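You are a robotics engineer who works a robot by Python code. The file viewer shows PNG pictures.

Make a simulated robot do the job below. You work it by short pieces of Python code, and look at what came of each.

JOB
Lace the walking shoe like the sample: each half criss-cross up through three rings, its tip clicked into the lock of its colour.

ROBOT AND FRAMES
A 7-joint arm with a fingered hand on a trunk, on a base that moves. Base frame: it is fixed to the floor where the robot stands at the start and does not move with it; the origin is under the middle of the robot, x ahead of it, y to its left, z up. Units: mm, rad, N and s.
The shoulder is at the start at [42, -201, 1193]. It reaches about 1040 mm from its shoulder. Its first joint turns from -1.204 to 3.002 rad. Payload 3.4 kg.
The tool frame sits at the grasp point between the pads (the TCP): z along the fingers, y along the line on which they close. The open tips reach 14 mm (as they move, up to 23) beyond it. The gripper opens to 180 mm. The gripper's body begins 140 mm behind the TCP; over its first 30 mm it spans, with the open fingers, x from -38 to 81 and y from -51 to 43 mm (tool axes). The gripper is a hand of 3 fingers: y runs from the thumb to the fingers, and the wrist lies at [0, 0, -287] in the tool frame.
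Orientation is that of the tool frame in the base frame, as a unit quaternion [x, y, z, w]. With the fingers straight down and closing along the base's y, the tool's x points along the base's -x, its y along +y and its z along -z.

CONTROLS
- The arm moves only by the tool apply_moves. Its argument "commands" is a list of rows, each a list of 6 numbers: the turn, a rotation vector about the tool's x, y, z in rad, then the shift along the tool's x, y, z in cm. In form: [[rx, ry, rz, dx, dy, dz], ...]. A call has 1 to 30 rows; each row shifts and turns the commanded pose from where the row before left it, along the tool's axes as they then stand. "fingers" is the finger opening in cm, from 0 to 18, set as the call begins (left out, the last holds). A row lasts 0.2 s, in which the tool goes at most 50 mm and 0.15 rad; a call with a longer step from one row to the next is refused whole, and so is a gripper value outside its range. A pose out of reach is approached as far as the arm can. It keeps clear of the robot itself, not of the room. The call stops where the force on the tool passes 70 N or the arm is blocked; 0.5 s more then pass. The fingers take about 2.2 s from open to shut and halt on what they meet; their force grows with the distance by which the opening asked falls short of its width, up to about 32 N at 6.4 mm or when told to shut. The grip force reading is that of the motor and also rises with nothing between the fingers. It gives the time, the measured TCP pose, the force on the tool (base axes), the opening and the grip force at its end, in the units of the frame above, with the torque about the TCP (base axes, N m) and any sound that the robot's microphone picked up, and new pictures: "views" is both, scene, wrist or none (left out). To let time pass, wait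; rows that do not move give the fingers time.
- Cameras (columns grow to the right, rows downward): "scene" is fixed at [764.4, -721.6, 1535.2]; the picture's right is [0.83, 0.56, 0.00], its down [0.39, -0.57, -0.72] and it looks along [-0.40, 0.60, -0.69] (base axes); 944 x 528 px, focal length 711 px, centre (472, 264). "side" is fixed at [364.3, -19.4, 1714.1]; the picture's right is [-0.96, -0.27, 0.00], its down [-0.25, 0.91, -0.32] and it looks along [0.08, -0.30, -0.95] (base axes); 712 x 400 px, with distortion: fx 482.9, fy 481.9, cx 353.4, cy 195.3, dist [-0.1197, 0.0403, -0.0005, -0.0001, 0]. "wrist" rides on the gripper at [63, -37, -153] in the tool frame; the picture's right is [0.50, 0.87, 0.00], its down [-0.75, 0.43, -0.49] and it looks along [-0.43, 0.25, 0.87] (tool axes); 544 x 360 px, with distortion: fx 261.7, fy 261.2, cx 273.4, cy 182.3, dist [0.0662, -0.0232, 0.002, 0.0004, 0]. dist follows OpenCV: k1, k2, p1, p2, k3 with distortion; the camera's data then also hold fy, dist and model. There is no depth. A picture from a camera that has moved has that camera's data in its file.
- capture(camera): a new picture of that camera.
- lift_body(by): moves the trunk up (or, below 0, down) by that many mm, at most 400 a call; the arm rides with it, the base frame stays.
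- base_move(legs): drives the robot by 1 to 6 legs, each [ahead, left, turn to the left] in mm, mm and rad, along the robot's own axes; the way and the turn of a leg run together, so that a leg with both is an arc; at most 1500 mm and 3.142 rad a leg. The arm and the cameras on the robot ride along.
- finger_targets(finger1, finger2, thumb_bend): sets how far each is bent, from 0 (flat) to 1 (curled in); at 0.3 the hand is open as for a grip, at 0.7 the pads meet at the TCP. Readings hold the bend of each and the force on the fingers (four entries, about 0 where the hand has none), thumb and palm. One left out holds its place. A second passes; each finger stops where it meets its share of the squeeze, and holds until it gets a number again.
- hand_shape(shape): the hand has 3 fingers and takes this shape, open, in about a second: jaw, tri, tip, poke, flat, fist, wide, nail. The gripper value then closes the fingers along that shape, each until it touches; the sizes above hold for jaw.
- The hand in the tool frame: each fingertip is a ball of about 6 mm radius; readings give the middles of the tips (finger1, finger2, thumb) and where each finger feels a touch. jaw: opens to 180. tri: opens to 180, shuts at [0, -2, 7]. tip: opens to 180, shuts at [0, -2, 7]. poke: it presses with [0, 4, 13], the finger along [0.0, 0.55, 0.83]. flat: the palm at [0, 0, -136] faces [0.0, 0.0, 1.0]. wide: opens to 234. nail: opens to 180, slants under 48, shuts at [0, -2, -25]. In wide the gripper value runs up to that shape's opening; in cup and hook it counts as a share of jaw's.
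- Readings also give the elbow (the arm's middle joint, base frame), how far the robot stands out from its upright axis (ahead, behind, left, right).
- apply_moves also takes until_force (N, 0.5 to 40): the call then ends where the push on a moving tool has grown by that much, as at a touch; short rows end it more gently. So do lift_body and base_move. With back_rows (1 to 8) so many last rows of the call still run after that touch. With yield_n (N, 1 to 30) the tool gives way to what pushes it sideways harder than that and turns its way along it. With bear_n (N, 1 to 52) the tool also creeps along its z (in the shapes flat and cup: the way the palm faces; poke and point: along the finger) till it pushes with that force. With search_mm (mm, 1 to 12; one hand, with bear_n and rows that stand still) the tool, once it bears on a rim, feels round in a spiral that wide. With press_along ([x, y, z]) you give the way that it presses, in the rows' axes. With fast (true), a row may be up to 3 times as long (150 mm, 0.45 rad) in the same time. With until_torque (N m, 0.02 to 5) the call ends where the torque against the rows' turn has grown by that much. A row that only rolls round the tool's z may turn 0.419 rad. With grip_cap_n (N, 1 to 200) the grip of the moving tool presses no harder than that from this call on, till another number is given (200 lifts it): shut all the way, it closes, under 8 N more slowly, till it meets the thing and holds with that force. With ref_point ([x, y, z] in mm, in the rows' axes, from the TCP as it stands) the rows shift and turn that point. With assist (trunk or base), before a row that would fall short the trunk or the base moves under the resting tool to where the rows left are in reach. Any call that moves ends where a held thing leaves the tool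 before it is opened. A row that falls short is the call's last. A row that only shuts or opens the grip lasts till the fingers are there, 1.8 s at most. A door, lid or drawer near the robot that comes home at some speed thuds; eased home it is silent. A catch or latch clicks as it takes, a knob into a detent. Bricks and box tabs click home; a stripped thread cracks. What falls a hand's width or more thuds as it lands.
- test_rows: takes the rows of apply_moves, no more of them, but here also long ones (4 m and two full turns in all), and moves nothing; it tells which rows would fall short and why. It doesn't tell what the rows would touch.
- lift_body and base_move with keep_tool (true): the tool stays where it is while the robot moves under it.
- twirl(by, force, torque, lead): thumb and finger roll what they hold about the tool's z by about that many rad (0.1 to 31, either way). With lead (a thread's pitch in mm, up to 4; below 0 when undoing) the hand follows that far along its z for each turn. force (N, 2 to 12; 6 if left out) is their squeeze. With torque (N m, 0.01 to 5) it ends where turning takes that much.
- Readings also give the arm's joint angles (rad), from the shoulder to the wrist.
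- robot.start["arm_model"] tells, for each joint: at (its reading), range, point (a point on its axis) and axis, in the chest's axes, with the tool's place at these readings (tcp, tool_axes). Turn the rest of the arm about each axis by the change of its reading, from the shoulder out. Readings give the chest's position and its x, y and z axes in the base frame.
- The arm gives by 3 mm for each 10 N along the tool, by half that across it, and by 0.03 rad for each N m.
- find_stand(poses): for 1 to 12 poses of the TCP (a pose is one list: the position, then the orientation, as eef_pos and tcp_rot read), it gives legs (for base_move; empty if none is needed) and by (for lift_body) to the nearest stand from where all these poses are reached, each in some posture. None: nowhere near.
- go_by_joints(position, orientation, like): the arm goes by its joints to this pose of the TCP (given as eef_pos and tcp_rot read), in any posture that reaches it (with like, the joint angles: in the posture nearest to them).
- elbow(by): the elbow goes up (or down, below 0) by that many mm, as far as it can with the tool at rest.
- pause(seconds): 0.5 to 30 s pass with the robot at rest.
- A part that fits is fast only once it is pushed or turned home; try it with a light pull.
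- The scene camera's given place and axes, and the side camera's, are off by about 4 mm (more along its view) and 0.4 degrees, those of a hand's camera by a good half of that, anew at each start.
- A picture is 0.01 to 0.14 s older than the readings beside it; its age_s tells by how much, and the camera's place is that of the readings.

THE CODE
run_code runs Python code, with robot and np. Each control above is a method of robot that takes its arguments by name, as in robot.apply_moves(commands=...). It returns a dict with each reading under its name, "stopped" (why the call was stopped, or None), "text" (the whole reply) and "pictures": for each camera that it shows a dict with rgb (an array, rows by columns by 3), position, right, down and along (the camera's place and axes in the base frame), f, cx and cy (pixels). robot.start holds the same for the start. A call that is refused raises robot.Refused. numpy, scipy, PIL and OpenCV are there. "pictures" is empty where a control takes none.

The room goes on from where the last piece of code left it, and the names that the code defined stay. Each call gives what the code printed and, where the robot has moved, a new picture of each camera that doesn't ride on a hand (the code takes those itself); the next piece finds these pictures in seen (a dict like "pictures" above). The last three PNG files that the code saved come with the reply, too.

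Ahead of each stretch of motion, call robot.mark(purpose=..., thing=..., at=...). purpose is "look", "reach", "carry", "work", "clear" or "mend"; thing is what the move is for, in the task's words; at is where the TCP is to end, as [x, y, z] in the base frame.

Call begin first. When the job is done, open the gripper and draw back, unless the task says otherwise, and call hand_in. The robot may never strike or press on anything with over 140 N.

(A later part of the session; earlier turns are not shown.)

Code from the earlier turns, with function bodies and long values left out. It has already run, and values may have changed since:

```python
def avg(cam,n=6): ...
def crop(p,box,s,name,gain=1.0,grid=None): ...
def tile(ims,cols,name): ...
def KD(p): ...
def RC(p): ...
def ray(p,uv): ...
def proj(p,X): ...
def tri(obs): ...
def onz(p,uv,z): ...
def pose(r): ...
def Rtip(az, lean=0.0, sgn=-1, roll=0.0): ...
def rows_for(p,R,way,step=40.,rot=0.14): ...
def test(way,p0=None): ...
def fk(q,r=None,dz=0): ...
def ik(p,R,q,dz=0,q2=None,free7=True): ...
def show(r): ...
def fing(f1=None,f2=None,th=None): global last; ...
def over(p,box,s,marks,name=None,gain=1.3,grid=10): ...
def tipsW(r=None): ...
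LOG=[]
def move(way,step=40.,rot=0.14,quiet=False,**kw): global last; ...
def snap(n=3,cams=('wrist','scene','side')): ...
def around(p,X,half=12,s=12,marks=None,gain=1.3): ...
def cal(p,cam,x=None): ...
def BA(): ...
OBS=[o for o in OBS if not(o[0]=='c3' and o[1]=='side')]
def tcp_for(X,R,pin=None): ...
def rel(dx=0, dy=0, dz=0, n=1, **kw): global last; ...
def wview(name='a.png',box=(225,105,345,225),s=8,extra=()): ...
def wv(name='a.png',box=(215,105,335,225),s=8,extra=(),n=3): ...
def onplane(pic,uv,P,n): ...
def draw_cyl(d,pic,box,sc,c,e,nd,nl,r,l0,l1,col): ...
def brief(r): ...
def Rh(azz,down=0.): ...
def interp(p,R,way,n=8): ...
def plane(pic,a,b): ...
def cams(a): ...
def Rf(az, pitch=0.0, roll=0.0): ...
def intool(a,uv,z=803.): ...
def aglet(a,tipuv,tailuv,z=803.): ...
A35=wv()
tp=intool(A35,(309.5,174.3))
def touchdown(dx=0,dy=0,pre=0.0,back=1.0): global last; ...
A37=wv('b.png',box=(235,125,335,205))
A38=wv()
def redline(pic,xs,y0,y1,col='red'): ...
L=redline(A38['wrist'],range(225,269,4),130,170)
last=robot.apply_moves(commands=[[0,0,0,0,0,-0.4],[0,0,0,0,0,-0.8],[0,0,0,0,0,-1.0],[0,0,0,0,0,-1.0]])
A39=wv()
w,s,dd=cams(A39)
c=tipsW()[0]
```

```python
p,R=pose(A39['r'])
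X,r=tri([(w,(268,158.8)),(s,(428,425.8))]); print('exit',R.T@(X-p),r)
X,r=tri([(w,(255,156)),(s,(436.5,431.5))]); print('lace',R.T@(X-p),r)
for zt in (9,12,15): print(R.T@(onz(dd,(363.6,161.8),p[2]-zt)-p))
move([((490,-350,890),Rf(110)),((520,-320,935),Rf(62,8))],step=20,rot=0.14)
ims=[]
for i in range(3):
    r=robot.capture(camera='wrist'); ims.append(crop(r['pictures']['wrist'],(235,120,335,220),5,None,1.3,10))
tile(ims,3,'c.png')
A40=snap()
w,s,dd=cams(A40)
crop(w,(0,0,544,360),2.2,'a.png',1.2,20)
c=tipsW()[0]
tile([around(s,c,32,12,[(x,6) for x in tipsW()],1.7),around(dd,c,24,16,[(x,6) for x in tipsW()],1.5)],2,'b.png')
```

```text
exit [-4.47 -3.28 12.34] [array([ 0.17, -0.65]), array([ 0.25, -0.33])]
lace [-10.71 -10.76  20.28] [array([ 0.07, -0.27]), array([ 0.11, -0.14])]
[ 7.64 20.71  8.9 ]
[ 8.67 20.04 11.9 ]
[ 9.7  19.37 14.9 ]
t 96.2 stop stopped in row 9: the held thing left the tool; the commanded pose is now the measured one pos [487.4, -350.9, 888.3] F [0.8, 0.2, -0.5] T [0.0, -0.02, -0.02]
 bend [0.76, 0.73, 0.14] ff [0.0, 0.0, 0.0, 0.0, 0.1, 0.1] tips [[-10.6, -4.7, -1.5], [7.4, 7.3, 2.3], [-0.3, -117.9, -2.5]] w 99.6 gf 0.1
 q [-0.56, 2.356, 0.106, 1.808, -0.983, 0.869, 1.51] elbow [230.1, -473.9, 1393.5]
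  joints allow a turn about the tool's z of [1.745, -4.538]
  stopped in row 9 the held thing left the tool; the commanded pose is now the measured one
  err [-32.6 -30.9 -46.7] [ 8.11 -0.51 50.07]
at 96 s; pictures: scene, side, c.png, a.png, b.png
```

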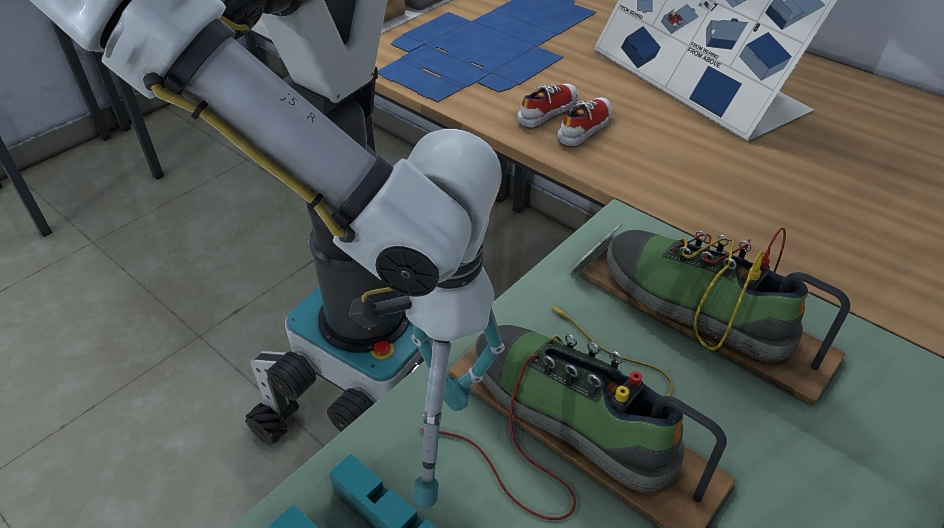

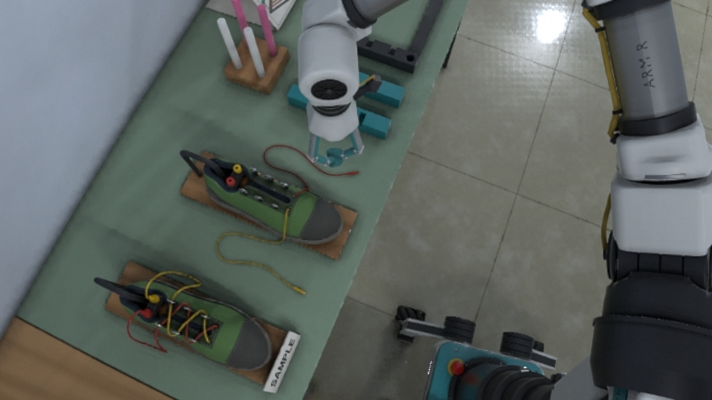

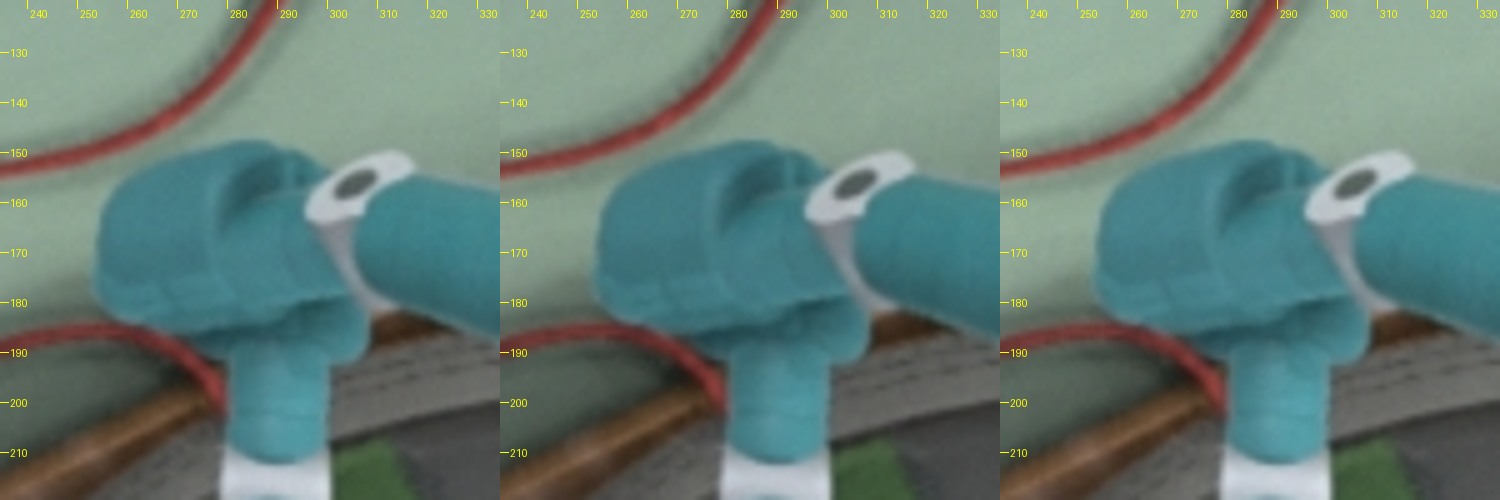

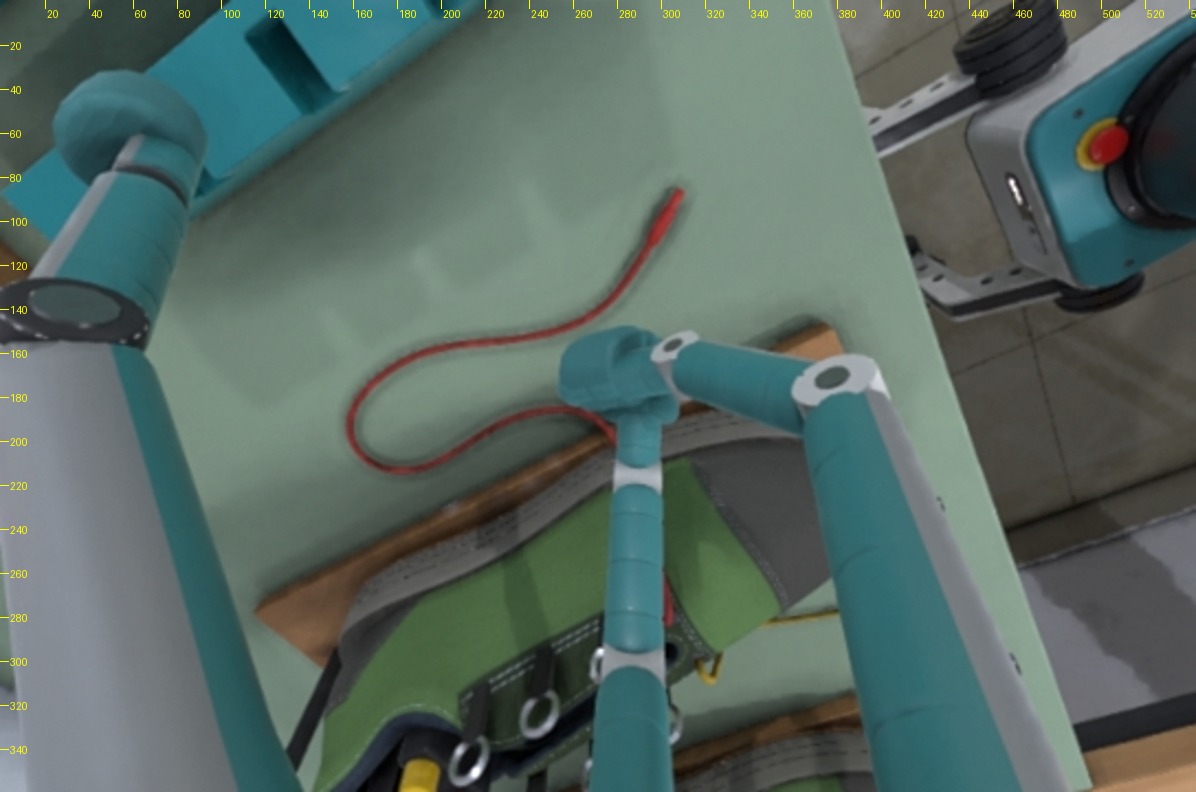

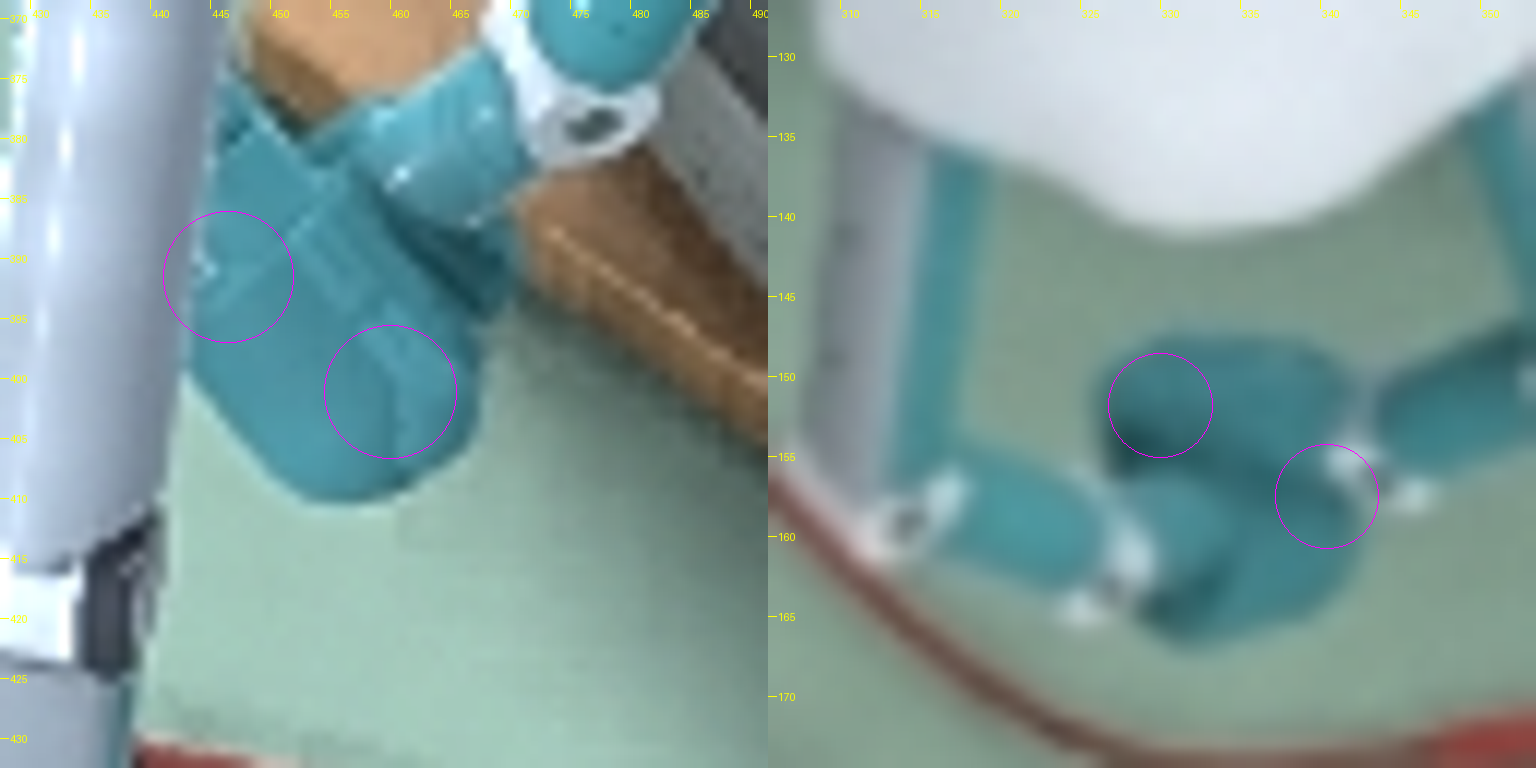

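```python
tip,d,az=aglet(A40,(308.5,85),(296,109))
robot.mark(purpose='mend',thing='red lace tip',at=[455,-365,960])
move([((458,-365,965),Rf(150))],step=30)
last=robot.hand_shape(shape='nail'); show(last)
last=robot.finger_targets(finger1=0.66,finger2=0.66,thumb_bend=0.15); show(last)
A41=snap()
w,s,dd=cams(A41)
crop(w,(0,0,544,360),2,'a.png',1.2,20)
```

```text
tip [ 442.32 -359.76  803.  ] tail [ 462.43 -349.66  803.  ] len 22.5 az 206.6
t 98.0 stop None pos [459.1, -365.2, 964.8] F [0.7, -0.4, 0.1] T [0.01, 0.0, -0.03]
 bend [0.76, 0.73, 0.14] ff [0.1, 0.1, 0.1, 0.0, 0.1, 0.0] tips [[-10.6, -4.7, -1.5], [7.4, 7.3, 2.3], [-0.3, -117.9, -2.5]] w 99.5 gf 0.0
 q [-0.333, 2.217, 0.136, 1.859, -1.054, 1.121, 0.86] elbow [163.1, -506.9, 1394.9]
  joints allow a turn about the tool's z of [2.443, -4.014]
  err [ 1.1 -0.2 -0.2] [0.04 0.16 0.67]
t 98.9 stop None pos [459.0, -365.2, 964.9] F [-0.4, -0.2, 0.1] T [-0.03, 0.0, 0.0]
 bend [0.31, 0.31, 0.3] ff [0.0, 0.1, 0.0, 0.0, 0.1, 0.1] tips [[82.3, 46.8, 8.1], [-81.5, 46.9, 7.8], [0.3, -96.0, 7.1]] w 179.5 gf 0.2
 q [-0.335, 2.218, 0.136, 1.859, -1.052, 1.122, 0.86] elbow [165.9, -504.0, 1394.2]
t 100.4 stop None pos [459.0, -365.2, 964.9] F [0.3, -0.4, 0.5] T [0.0, 0.03, 0.02]
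 bend [0.56, 0.56, 0.11] ff [0.0, 0.0, 0.0, 0.0, 0.0, 0.0] tips [[31.0, 17.5, 14.2], [-30.7, 17.8, 14.3], [-0.1, -117.7, -2.4]] w 125.7 gf 0.0
 q [-0.335, 2.218, 0.136, 1.859, -1.052, 1.122, 0.86] elbow [165.9, -504.0, 1394.2]
  mean force [-0.02, -0.28, -0.06]
at 100 s; pictures: scene, side, a.png
```

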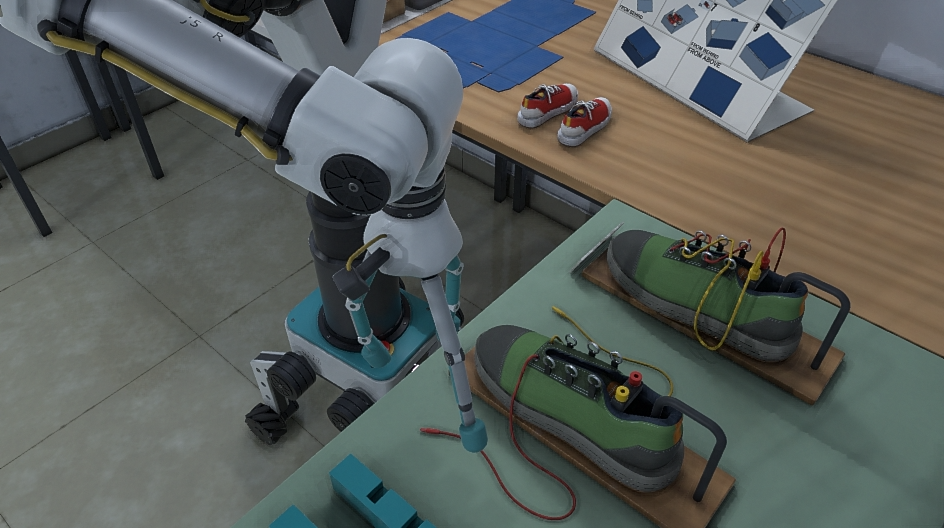

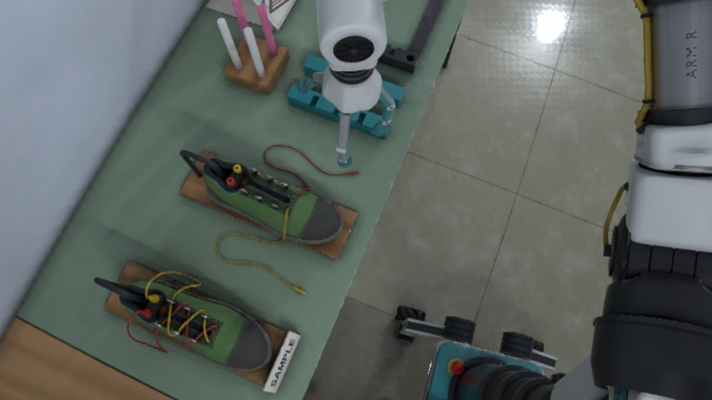

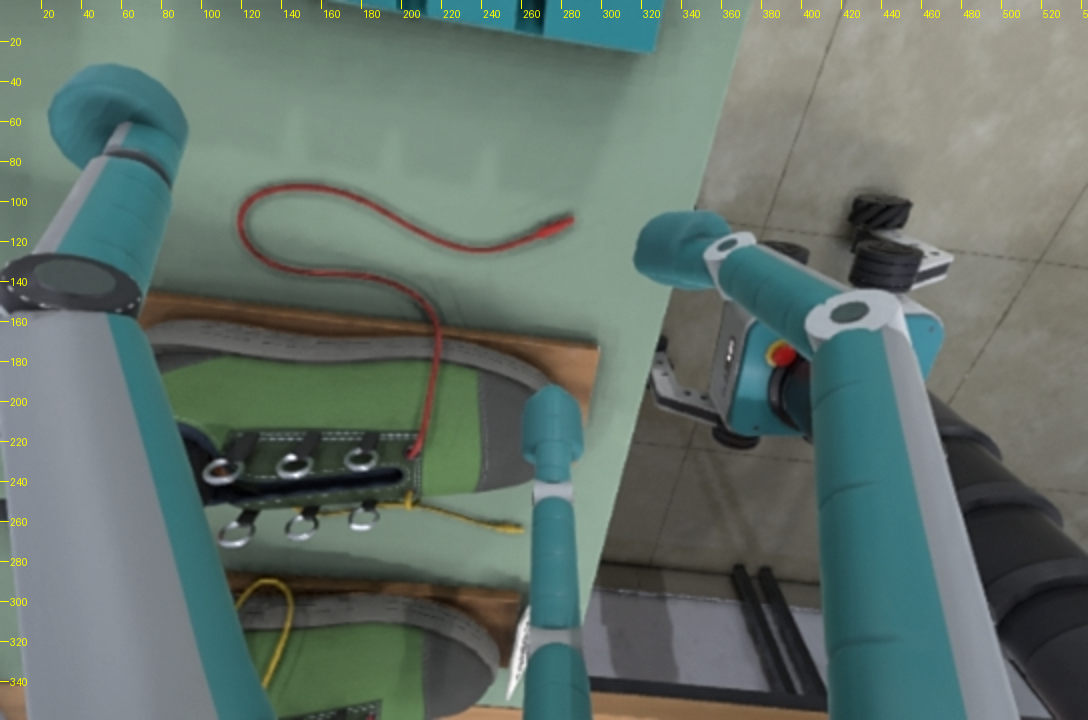

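```python
last=robot.pause(seconds=0.5); show(last); print(last['shape'])
A42=snap()
w,s,dd=cams(A42)
crop(w,(0,0,544,360),2,'a.png',1.2,20)
crop(w,(85,200,225,290),9,'b.png',1.3,10)
```

```text
t 100.9 stop None pos [459.0, -365.2, 964.9] F [-0.5, 0.0, -0.4] T [0.01, 0.03, -0.05]
 bend [0.63, 0.63, 0.11] ff [0.0, 0.0, 0.0, 0.1, 0.0, 0.0] tips [[19.4, 10.9, 10.3], [-19.4, 10.6, 11.7], [-0.1, -117.7, -2.4]] w 116.2 gf 0.0
 q [-0.335, 2.218, 0.136, 1.859, -1.052, 1.122, 0.86] elbow [165.9, -504.0, 1394.2]
  mean force [-0.33, -0.19, -0.21]
fingers
at 101 s; pictures: scene, side, a.png, b.png
```

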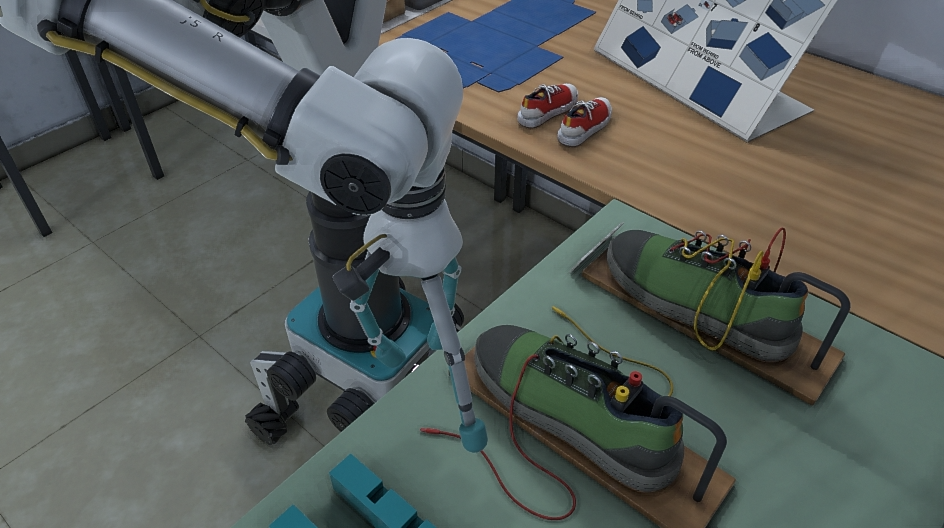

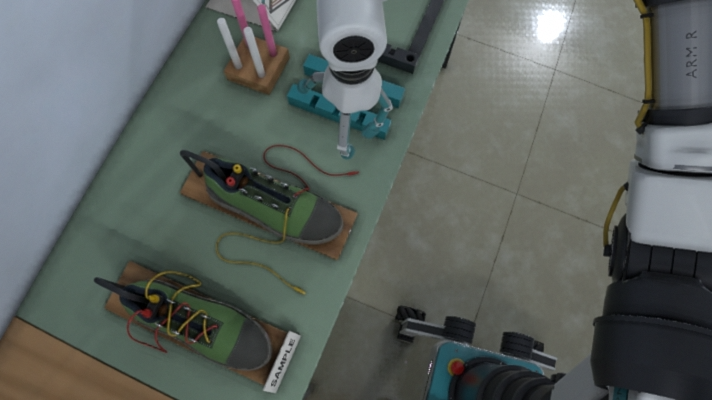

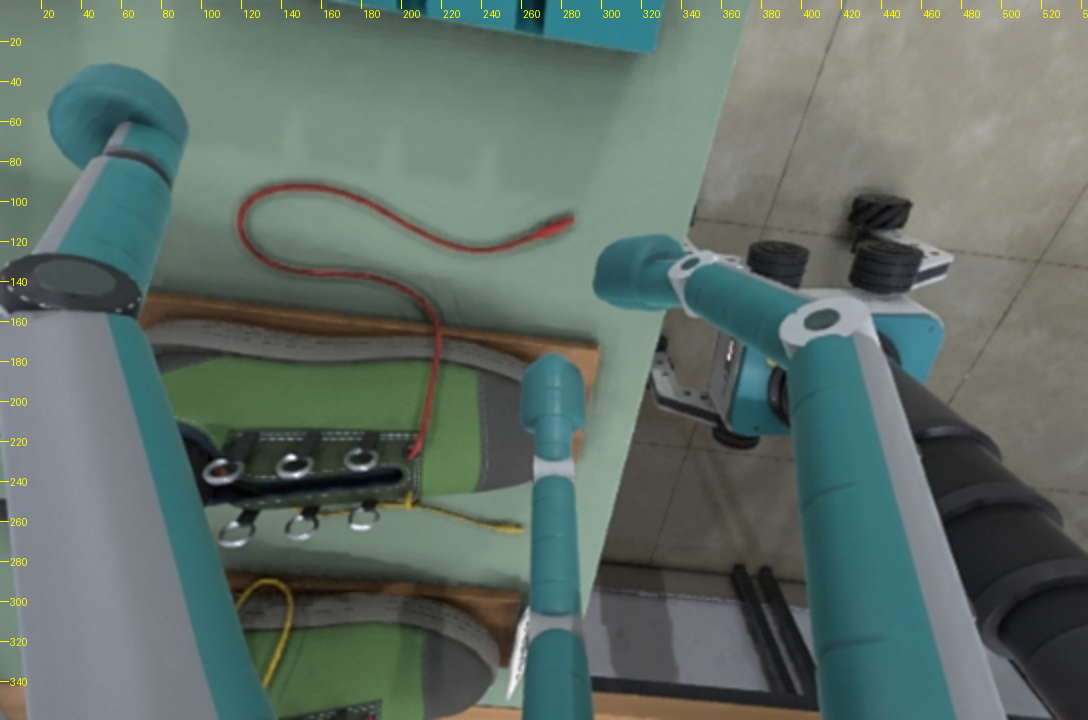

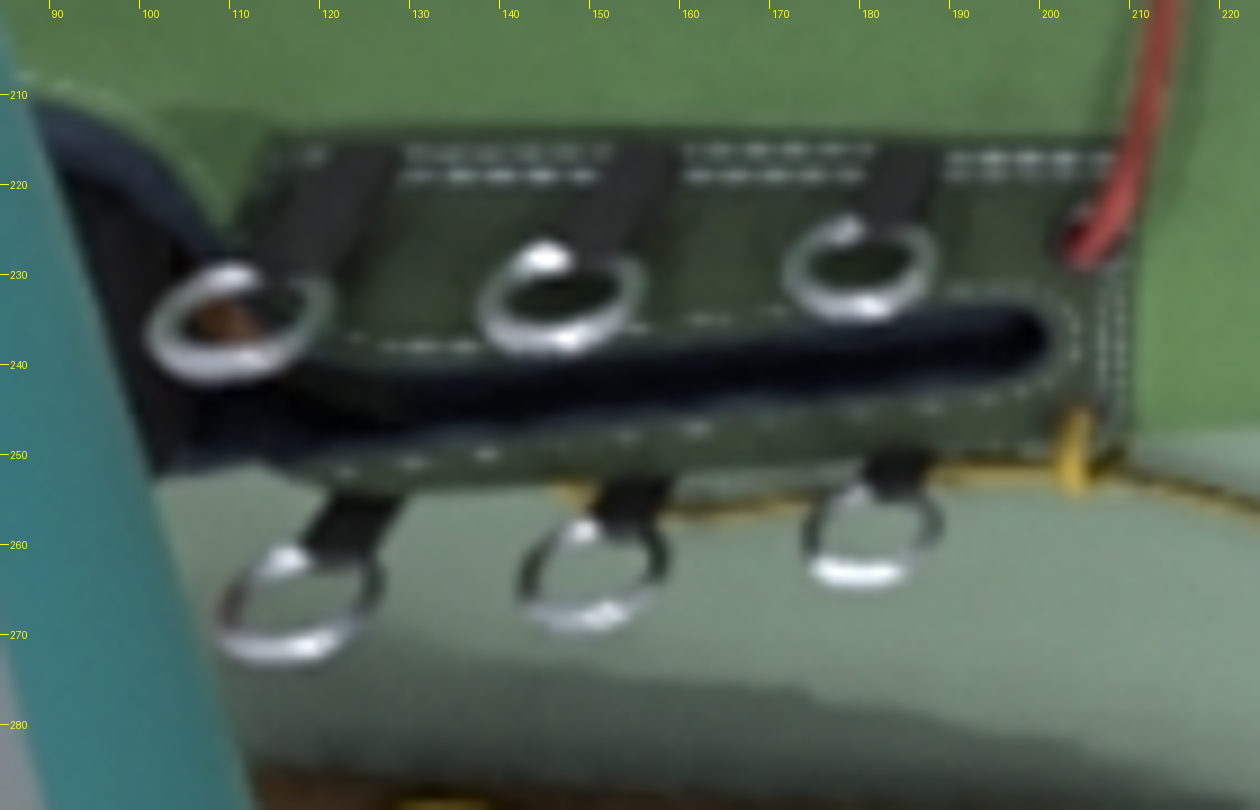

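```python
last=robot.pause(seconds=1.0); show(last)
A43=snap()
w=A42['wrist']
for k,uv in dict(R3=(111,235.3),R2=(146.7,232.5),R1=(180,229.3),L3=(117.7,266.5),L2=(150.3,263.5),L1=(181.4,258.7)).items():
    OBS.append((k,'wrist',w,uv,0.5))
OBS.append(('yeltip','wrist',w,(260.5,264),1.0))
BA()
w,s,dd=cams(A43)
over(w,(215,85,375,225),7,[(x,6) for x in tipsW()],'a.png')
```

```text
t 101.9 stop None pos [459.0, -365.2, 964.9] F [-0.1, -0.6, 0.4] T [0.0, -0.03, 0.01]
 bend [0.66, 0.66, 0.11] ff [0.0, 0.0, 0.0, 0.0, 0.1, 0.0] tips [[13.9, 8.5, 7.9], [-12.7, 7.8, 7.4], [-0.1, -117.7, -2.4]] w 112.2 gf 0.0
 q [-0.335, 2.218, 0.136, 1.859, -1.052, 1.122, 0.86] elbow [165.9, -504.0, 1394.2]
  mean force [-0.12, -0.13, 0.17]
scene [-0.26 -1.38  5.46] [-0.01 -0.03  0.27]
side [0.55 2.   1.88] [ 0.14 -0.14  0.27]
wrist [-1.16  0.39 -0.41] [ 0.01  0.02 -0.09]
L1 [ 560.45 -219.17  906.13] [0.98 1.37 1.94]
L2 [ 589.45 -222.47  915.56] [1.13 1.34 1.89]
L3 [ 618.07 -226.11  922.63] [1.28 1.3  1.84]
R1 [ 555.52 -260.48  905.89] [0.92 1.16 1.97]
R2 [ 584.43 -263.9   914.9 ] [1.07 1.13 1.89]
R3 [ 613.12 -267.56  922.78] [1.23 1.09 1.83]
Rlock [ 646.79 -237.45  923.59] [1.44 1.51 2.24]
Ylock [ 643.7  -263.01  923.36] [1.41 1.42 2.24]
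c1 [ 425.03 -273.83  807.74] [0.68 0.93 2.56]
c3 [ 414.33 -443.89  834.05] [0.93 0.97 2.92]
redroot [ 535.34 -250.59  888.27] [1.07 1.31 2.28]
redtail [ 417.78 -367.11  802.58] [0.55 0.51 2.31]
redtip [ 393.3  -367.59  801.65] [0.43 0.45 2.35]
yelroot [ 538.67 -225.27  892.57] [1.1  1.4  2.27]
yeltail [ 500.55 -102.15  801.29] [1.23 1.96 2.93]
yeltip [476.8  -97.74 801.31] [1.18 1.97 2.81]
rms 0.4325637065989142 [('c1', 'wrist', array([-1.85,  0.72]))]
at 102 s; pictures: scene, side, a.png
```

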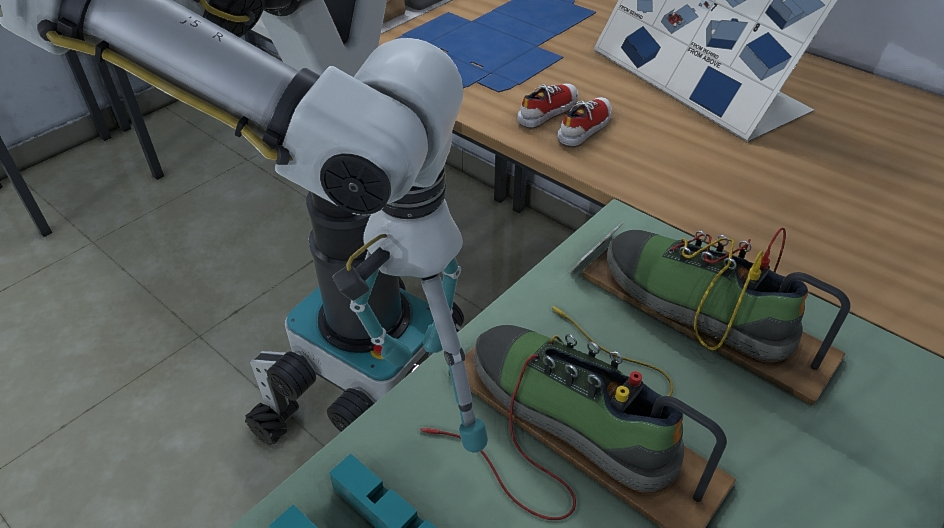

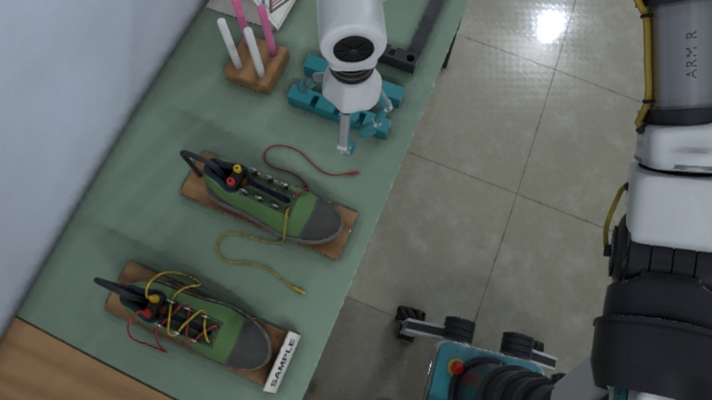

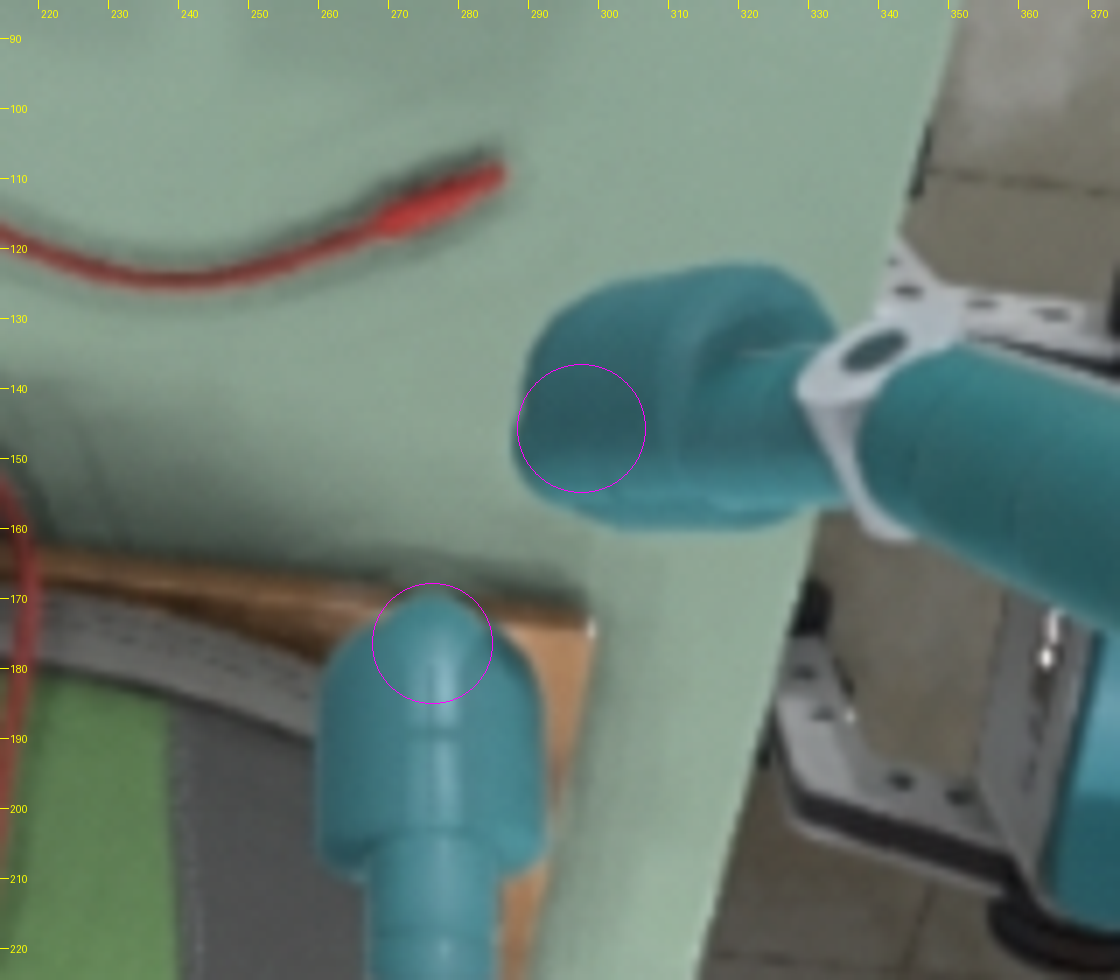

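```python
robot.mark(purpose='reach',thing='red lace tip',at=[450,-356,900])
move([((458,-365,962),Rtip(20))],fingers=4.0); print(last['shape'])
B1=snap()
move([((456,-362,955),Rtip(80))],fingers=3.0)
B2=snap()
move([((454,-360,940),Rtip(140))],fingers=2.0)
B3=snap()
move([((452,-357,900),Rtip(188))],fingers=1.2)
B4=snap()
tile([crop(b['wrist'],(190,90,400,300),4,None,1.2,20) for b in (B1,B2,B3,B4)],2,'a.png')
w,s,dd=cams(B4); c=tipsW()[0]
tile([around(cams(b)[1],tipsW(b['r'])[0]+[0,0,20],70,6,[(x,6) for x in tipsW(b['r'])],1.5) for b in (B3,B4)],2,'b.png')
```

```text
t 103.9 stop None pos [458.7, -364.5, 961.5] F [-0.6, 0.2, -0.3] T [0.02, 0.01, 0.03]
 bend [0.66, 0.66, 0.48] ff [0.0, 0.0, 0.0, 0.1, 0.0, 0.1] tips [[21.7, 12.4, -24.9], [-21.6, 12.3, -25.1], [0.3, -28.7, -19.4]] w 45.3 gf 1.4
 q [-0.374, 2.126, 0.243, 1.862, -1.148, 1.201, 0.054] elbow [159.3, -526.7, 1369.8]
  joints allow a turn about the tool's z of [3.316, -3.142]
  err [ 0.7  0.5 -0.5] [-0.07 -0.09  0.11]
nail
t 106.1 stop None pos [454.5, -361.0, 956.4] F [-0.3, 0.4, 0.9] T [-0.01, -0.04, -0.01]
 bend [0.69, 0.69, 0.48] ff [0.1, 0.0, 0.0, 0.1, 0.1, 0.1] tips [[17.3, 9.7, -25.5], [-18.6, 10.4, -24.3], [-0.2, -21.5, -25.1]] w 29.4 gf 0.1
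 q [-0.445, 2.047, 0.36, 1.871, -1.227, 1.265, -0.935] elbow [158.9, -539.2, 1340.3]
  joints allow a turn about the tool's z of [4.363, -2.094]
  err [-1.5  1.   1.4] [ 0.22 -0.13 -0.44]
t 108.2 stop None pos [455.2, -362.0, 938.9] F [-0.7, -0.2, 0.3] T [-0.03, 0.02, 0.03]
 bend [0.71, 0.71, 0.48] ff [0.0, 0.0, 0.1, 0.0, 0.0, 0.0] tips [[13.6, 8.2, -25.6], [-13.4, 8.1, -25.5], [0.2, -16.8, -25.2]] w 19.8 gf 0.1
 q [-0.524, 2.0, 0.445, 1.876, -1.29, 1.288, -1.967] elbow [158.5, -544.8, 1320.2]
  joints allow a turn about the tool's z of [5.411, -1.047]
  err [ 1.2 -2.  -1.1] [ 0.05 -0.1   0.31]
t 109.9 stop None pos [452.0, -356.5, 899.9] F [-0.7, 0.2, 0.0] T [-0.01, 0.02, -0.03]
 bend [0.72, 0.72, 0.48] ff [0.1, 0.1, 0.0, 0.0, 0.0, 0.1] tips [[9.6, 5.2, -25.4], [-10.9, 5.5, -24.9], [0.1, -11.9, -25.2]] w 12.1 gf 0.0
 q [-0.648, 1.984, 0.496, 1.888, -1.354, 1.234, -2.759] elbow [175.1, -547.1, 1303.5]
  joints allow a turn about the tool's z of [6.109, -0.175]
  err [ 0.   0.5 -0.1] [-0.01  0.16  0.03]
at 110 s; pictures: scene, side, a.png, b.png
```

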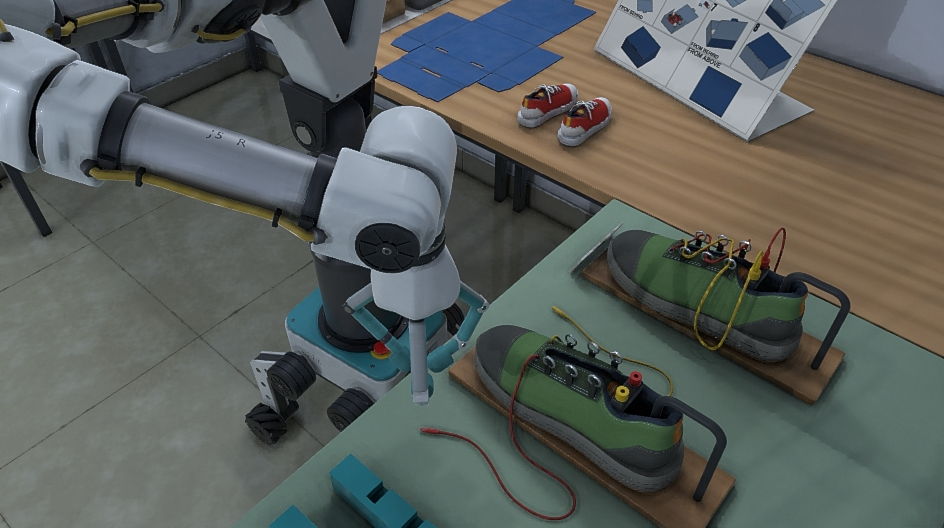

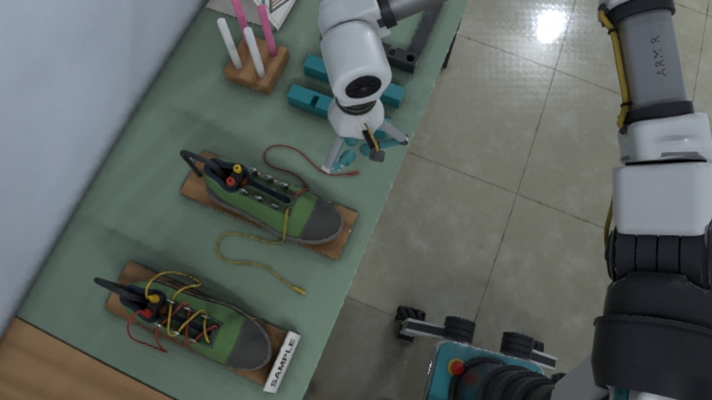

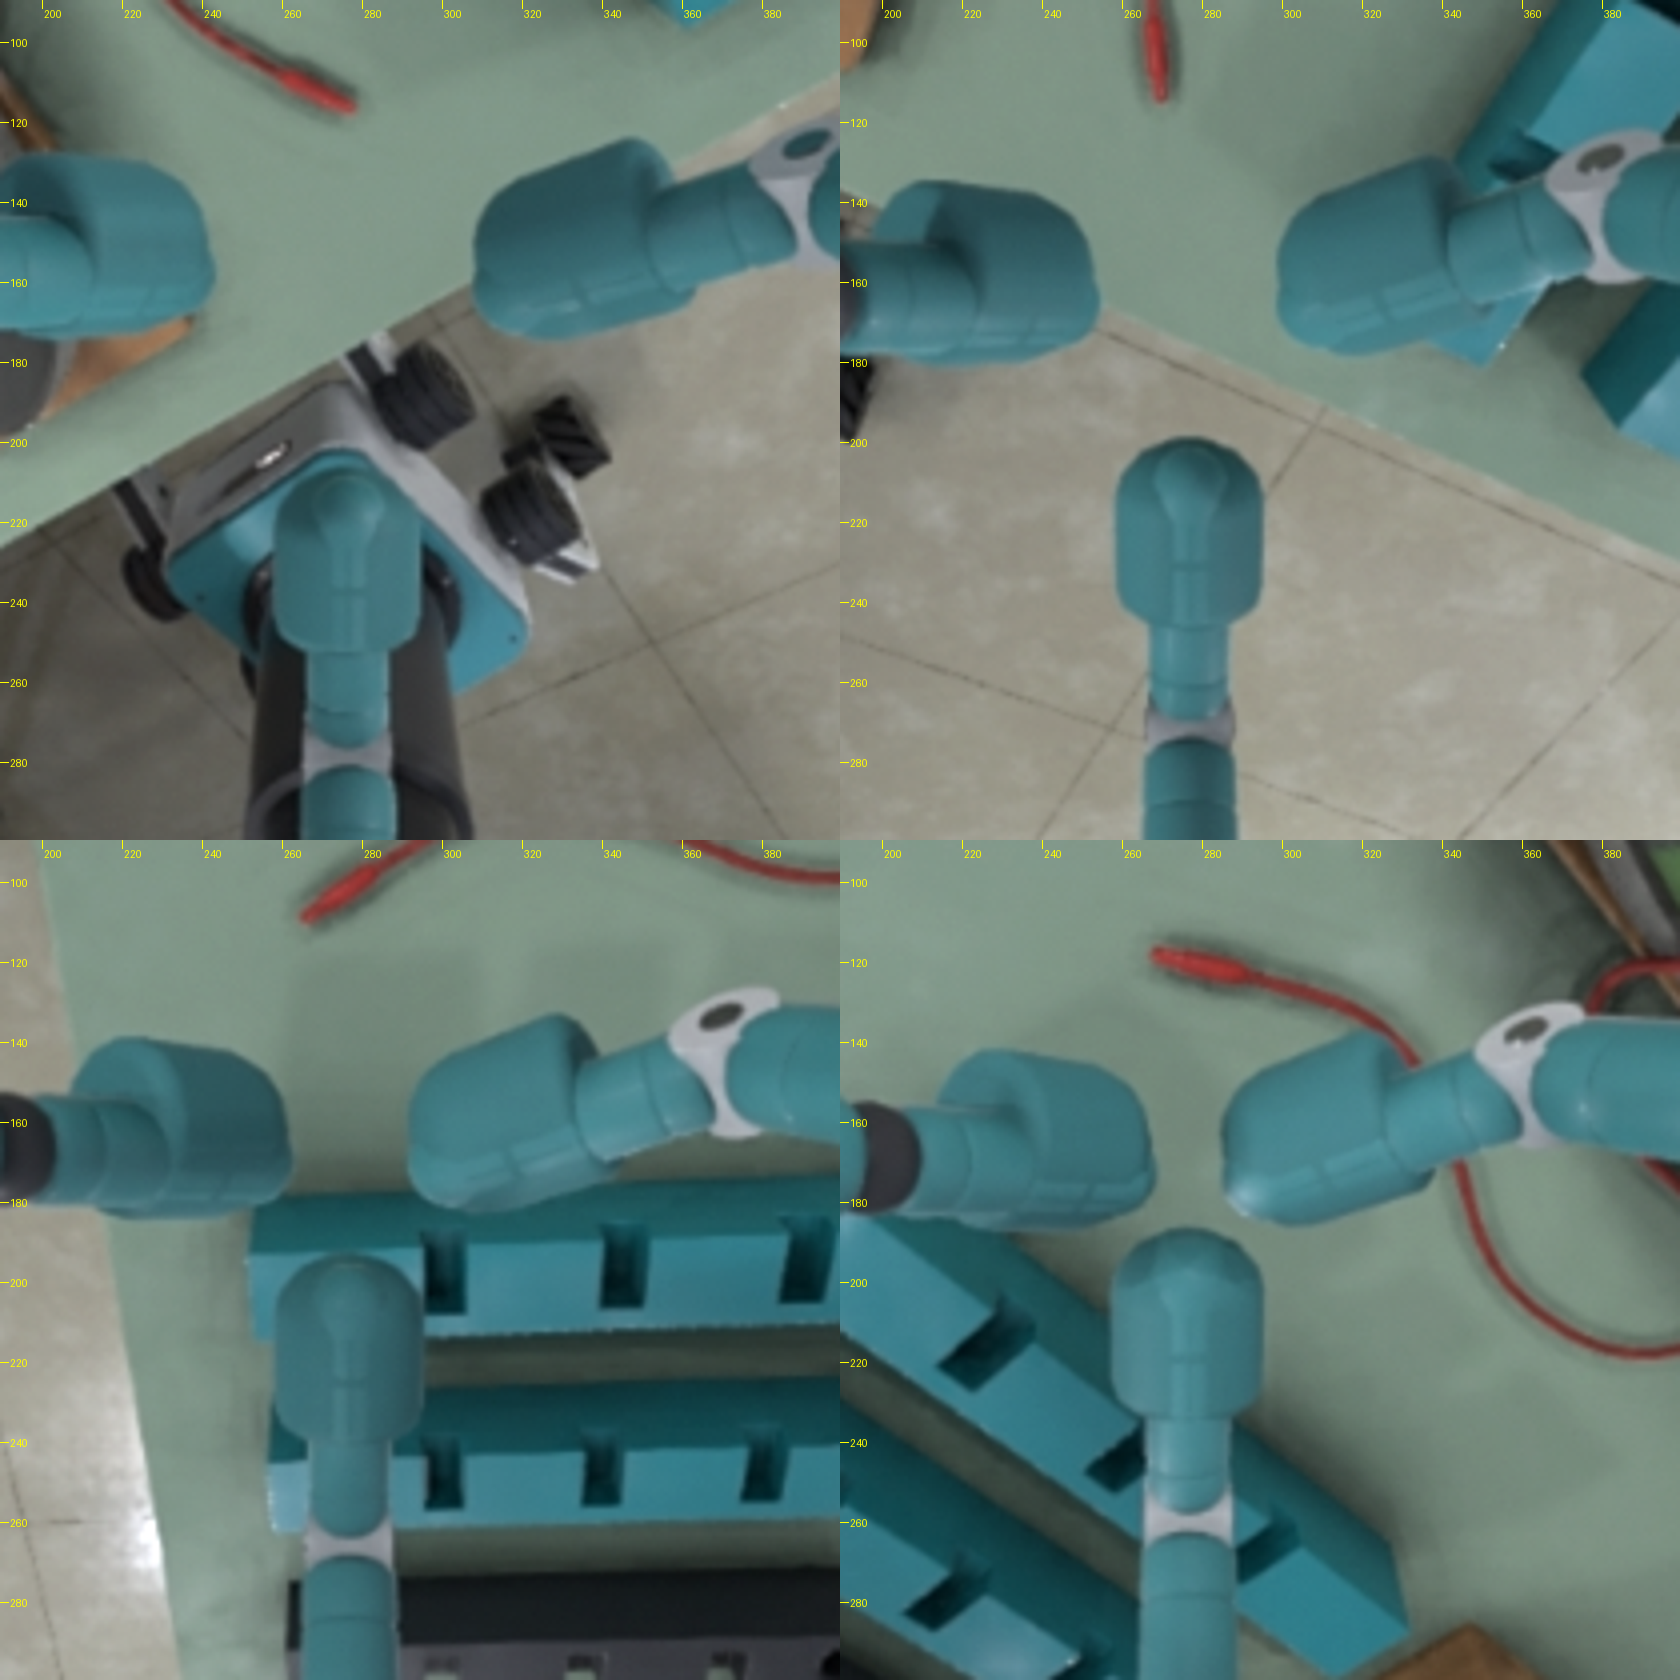

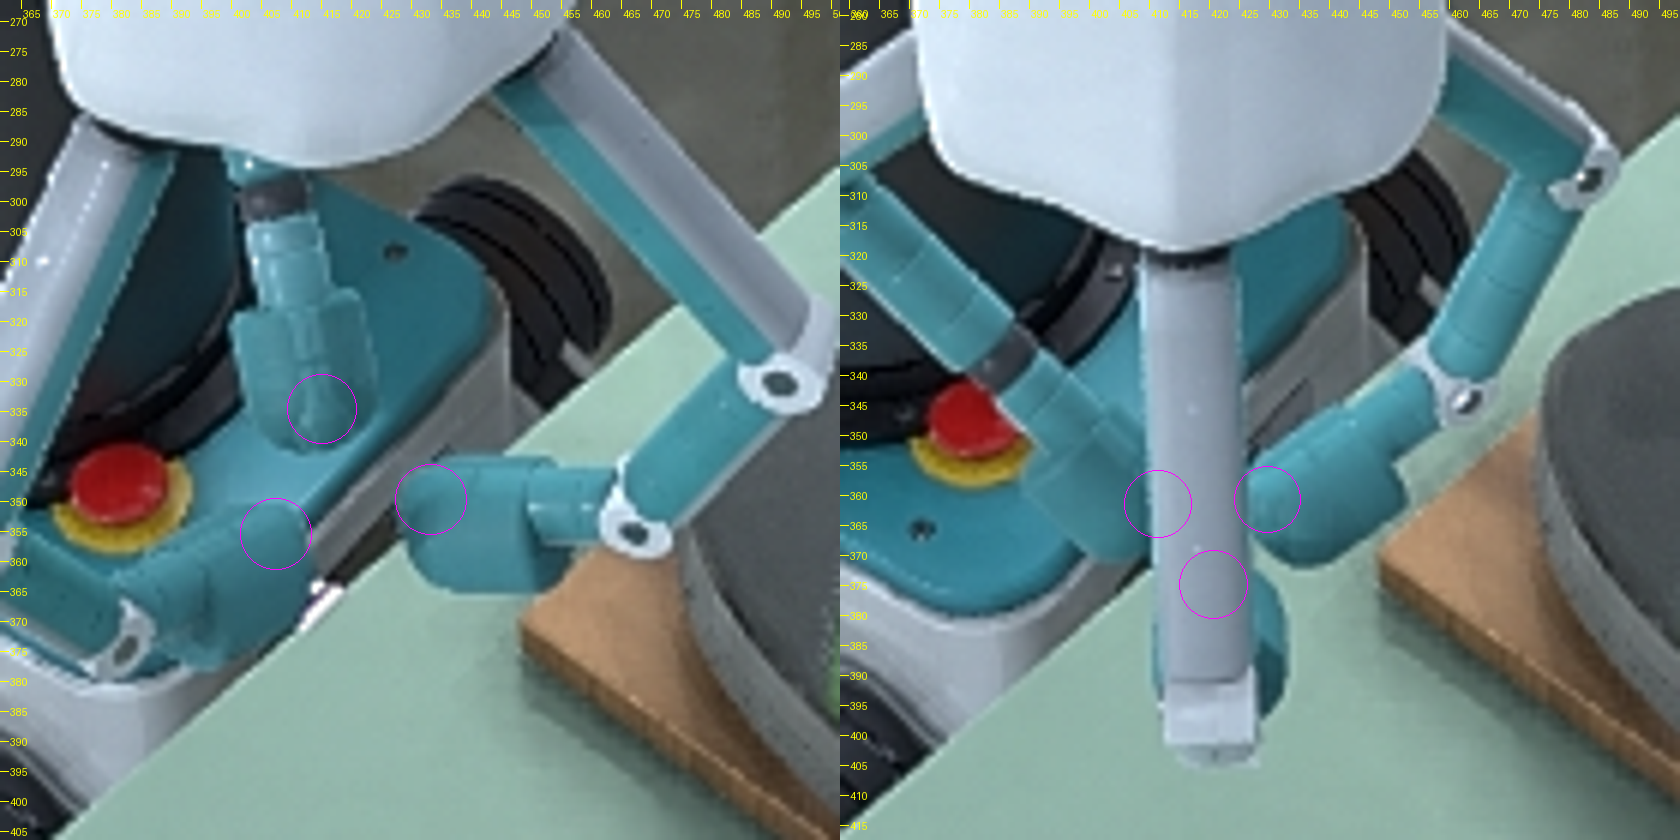

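```python
def fplane(b,f,cam,pts_):
    pic=cal(b[cam],cam); p,R=pose(b['r'])
    rad=R@np.array([(.866,.5,0),(-.866,.5,0),(0,-1,0)][f]); nrm=np.cross(R[:,2],rad)
    if nrm@(pic['position']-p)<0: nrm=-nrm
    for nm,uv,off in pts_:
        X=onplane(pic,uv,p+nrm*off,nrm); print(nm,round((X-p)@rad,1),round((X-p)@R[:,2],1))
print(B3['r']['fingertips'])
fplane(B3,0,'scene',[('dist',(467,355.3),7),('mid',(491,330.3),8.5),('base',(447.5,277.5),0),('ball',(433,349.5),0)])
fplane(B4,0,'scene',[('dist',(462.5,344.3),7),('mid',(483,307),8.5),('ball',(429.5,360.5),0)])
fplane(B4,0,'wrist',[('dist',(361,137),7)]); fplane(B3,0,'wrist',[('dist',(369.5,133.5),7)])
print('upright'); fplane(LOG[0],1,'scene',[('dist',(270.5,209.3),7)]); fplane(A43,0,'wrist',[('dist',(339.5,134.3),7)]); fplane(A38,0,'wrist',[('dist',(322,140.3),7)])
print('curled'); fplane(A40,0,'wrist',[('dist',(305.5,156.3),7),('mid',(377.5,171),8.5)])
for b,t,tl in [(B1,(278.5,116.7),(259.5,107.8)),(B2,(269.5,115),(268,96)),(B3,(264.5,109.5),(283,98)),(B4,(267,117.8),(291,122.3))]: aglet(b,t,tl)
```

```text
[[13.6, 8.2, -25.6], [-13.4, 8.1, -25.5], [0.2, -16.8, -25.2]]
dist 53.1 -36.0
mid 77.0 -82.4
base 33.3 -134.0
ball 15.4 -25.5
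dist 48.3 -35.5
mid 73.2 -81.5
ball 10.4 -26.5
dist 50.5 -35.9
dist 52.8 -37.3
upright
dist 43.8 -19.3
dist 41.4 -24.5
dist 33.2 -19.1
curled
dist 23.5 -27.7
mid 47.3 -70.6
tip [ 444.08 -359.91  803.  ] tail [ 466.66 -349.41  803.  ] len 24.9 az 204.9
tip [ 445.9 -358.3  803. ] tail [ 465.52 -349.72  803.  ] len 21.4 az 203.6
tip [ 443.68 -359.4   803.  ] tail [ 465.58 -350.83  803.  ] len 23.5 az 201.4
tip [ 444.56 -358.01  803.  ] tail [ 465.62 -347.21  803.  ] len 23.7 az 207.2
at 110 s; pictures: none, as the robot has not moved
```

```python
robot.mark(purpose='reach',thing='red lace tip',at=[456,-353,785])
test([((454,-354,860),Rtip(197,6)),((454,-354,790),Rtip(197,6))])
move([((454,-354,870),Rtip(196,6))],fingers=1.6,grip_cap_n=10)
last=robot.finger_targets(thumb_bend=0.0); show(last)
move([((454,-354,830),Rtip(196,6))],step=8)
B5=wv(box=(215,85,375,225),s=7)
```

```text
every row is in reach
fingertips at the last pose, as now bent (base frame): [[459.0, -343.0, 814.0], [465.0, -363.0, 815.0], [444.0, -358.0, 816.0]]
t 110.7 stop None pos [454.1, -354.9, 870.9] F [-0.3, -0.3, -0.1] T [0.03, -0.01, -0.02]
 bend [0.72, 0.72, 0.48] ff [0.0, 0.1, 0.0, 0.0, 0.1, 0.1] tips [[12.2, 7.6, -24.2], [-11.9, 6.5, -24.5], [0.0, -15.0, -24.6]] w 16.1 gf 0.0
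 q [-0.782, 2.096, 0.51, 1.799, -1.288, 1.218, -2.918] elbow [215.0, -526.2, 1306.6]
  joints allow a turn about the tool's z of [6.283, 0.0]
  err [ 0.1 -0.9  0.9] [-0.25  0.1  -0.28]
t 112.1 stop None pos [454.0, -354.8, 870.7] F [0.1, -0.3, -0.5] T [-0.01, 0.0, 0.02]
 bend [0.72, 0.72, 0.48] ff [0.1, 0.1, 0.1, 0.0, 0.1, 0.0] tips [[12.2, 7.6, -24.2], [-11.9, 6.5, -24.5], [-0.1, -39.2, -13.6]] w 33.9 gf 0.1
 q [-0.78, 2.094, 0.51, 1.799, -1.288, 1.216, -2.918] elbow [215.0, -526.2, 1306.6]
  mean force [-0.01, 0.1, -0.06]
t 114.0 stop None pos [454.3, -354.0, 829.9] F [-0.8, -0.1, 0.3] T [0.02, 0.0, 0.02]
 bend [0.72, 0.72, 0.48] ff [0.0, 0.0, 0.0, 0.1, 0.0, 0.0] tips [[12.2, 7.6, -24.2], [-11.9, 6.5, -24.5], [0.2, -59.9, -3.3]] w 56.9 gf 0.0
 q [-0.867, 2.114, 0.497, 1.785, -1.316, 1.119, -2.909] elbow [232.3, -521.7, 1294.5]
  joints allow a turn about the tool's z of [6.283, 0.0]
  err [ 0.3  0.  -0.1] [ 0.05 -0.26 -0.13]
at 114 s; pictures: scene, side, a.png
```

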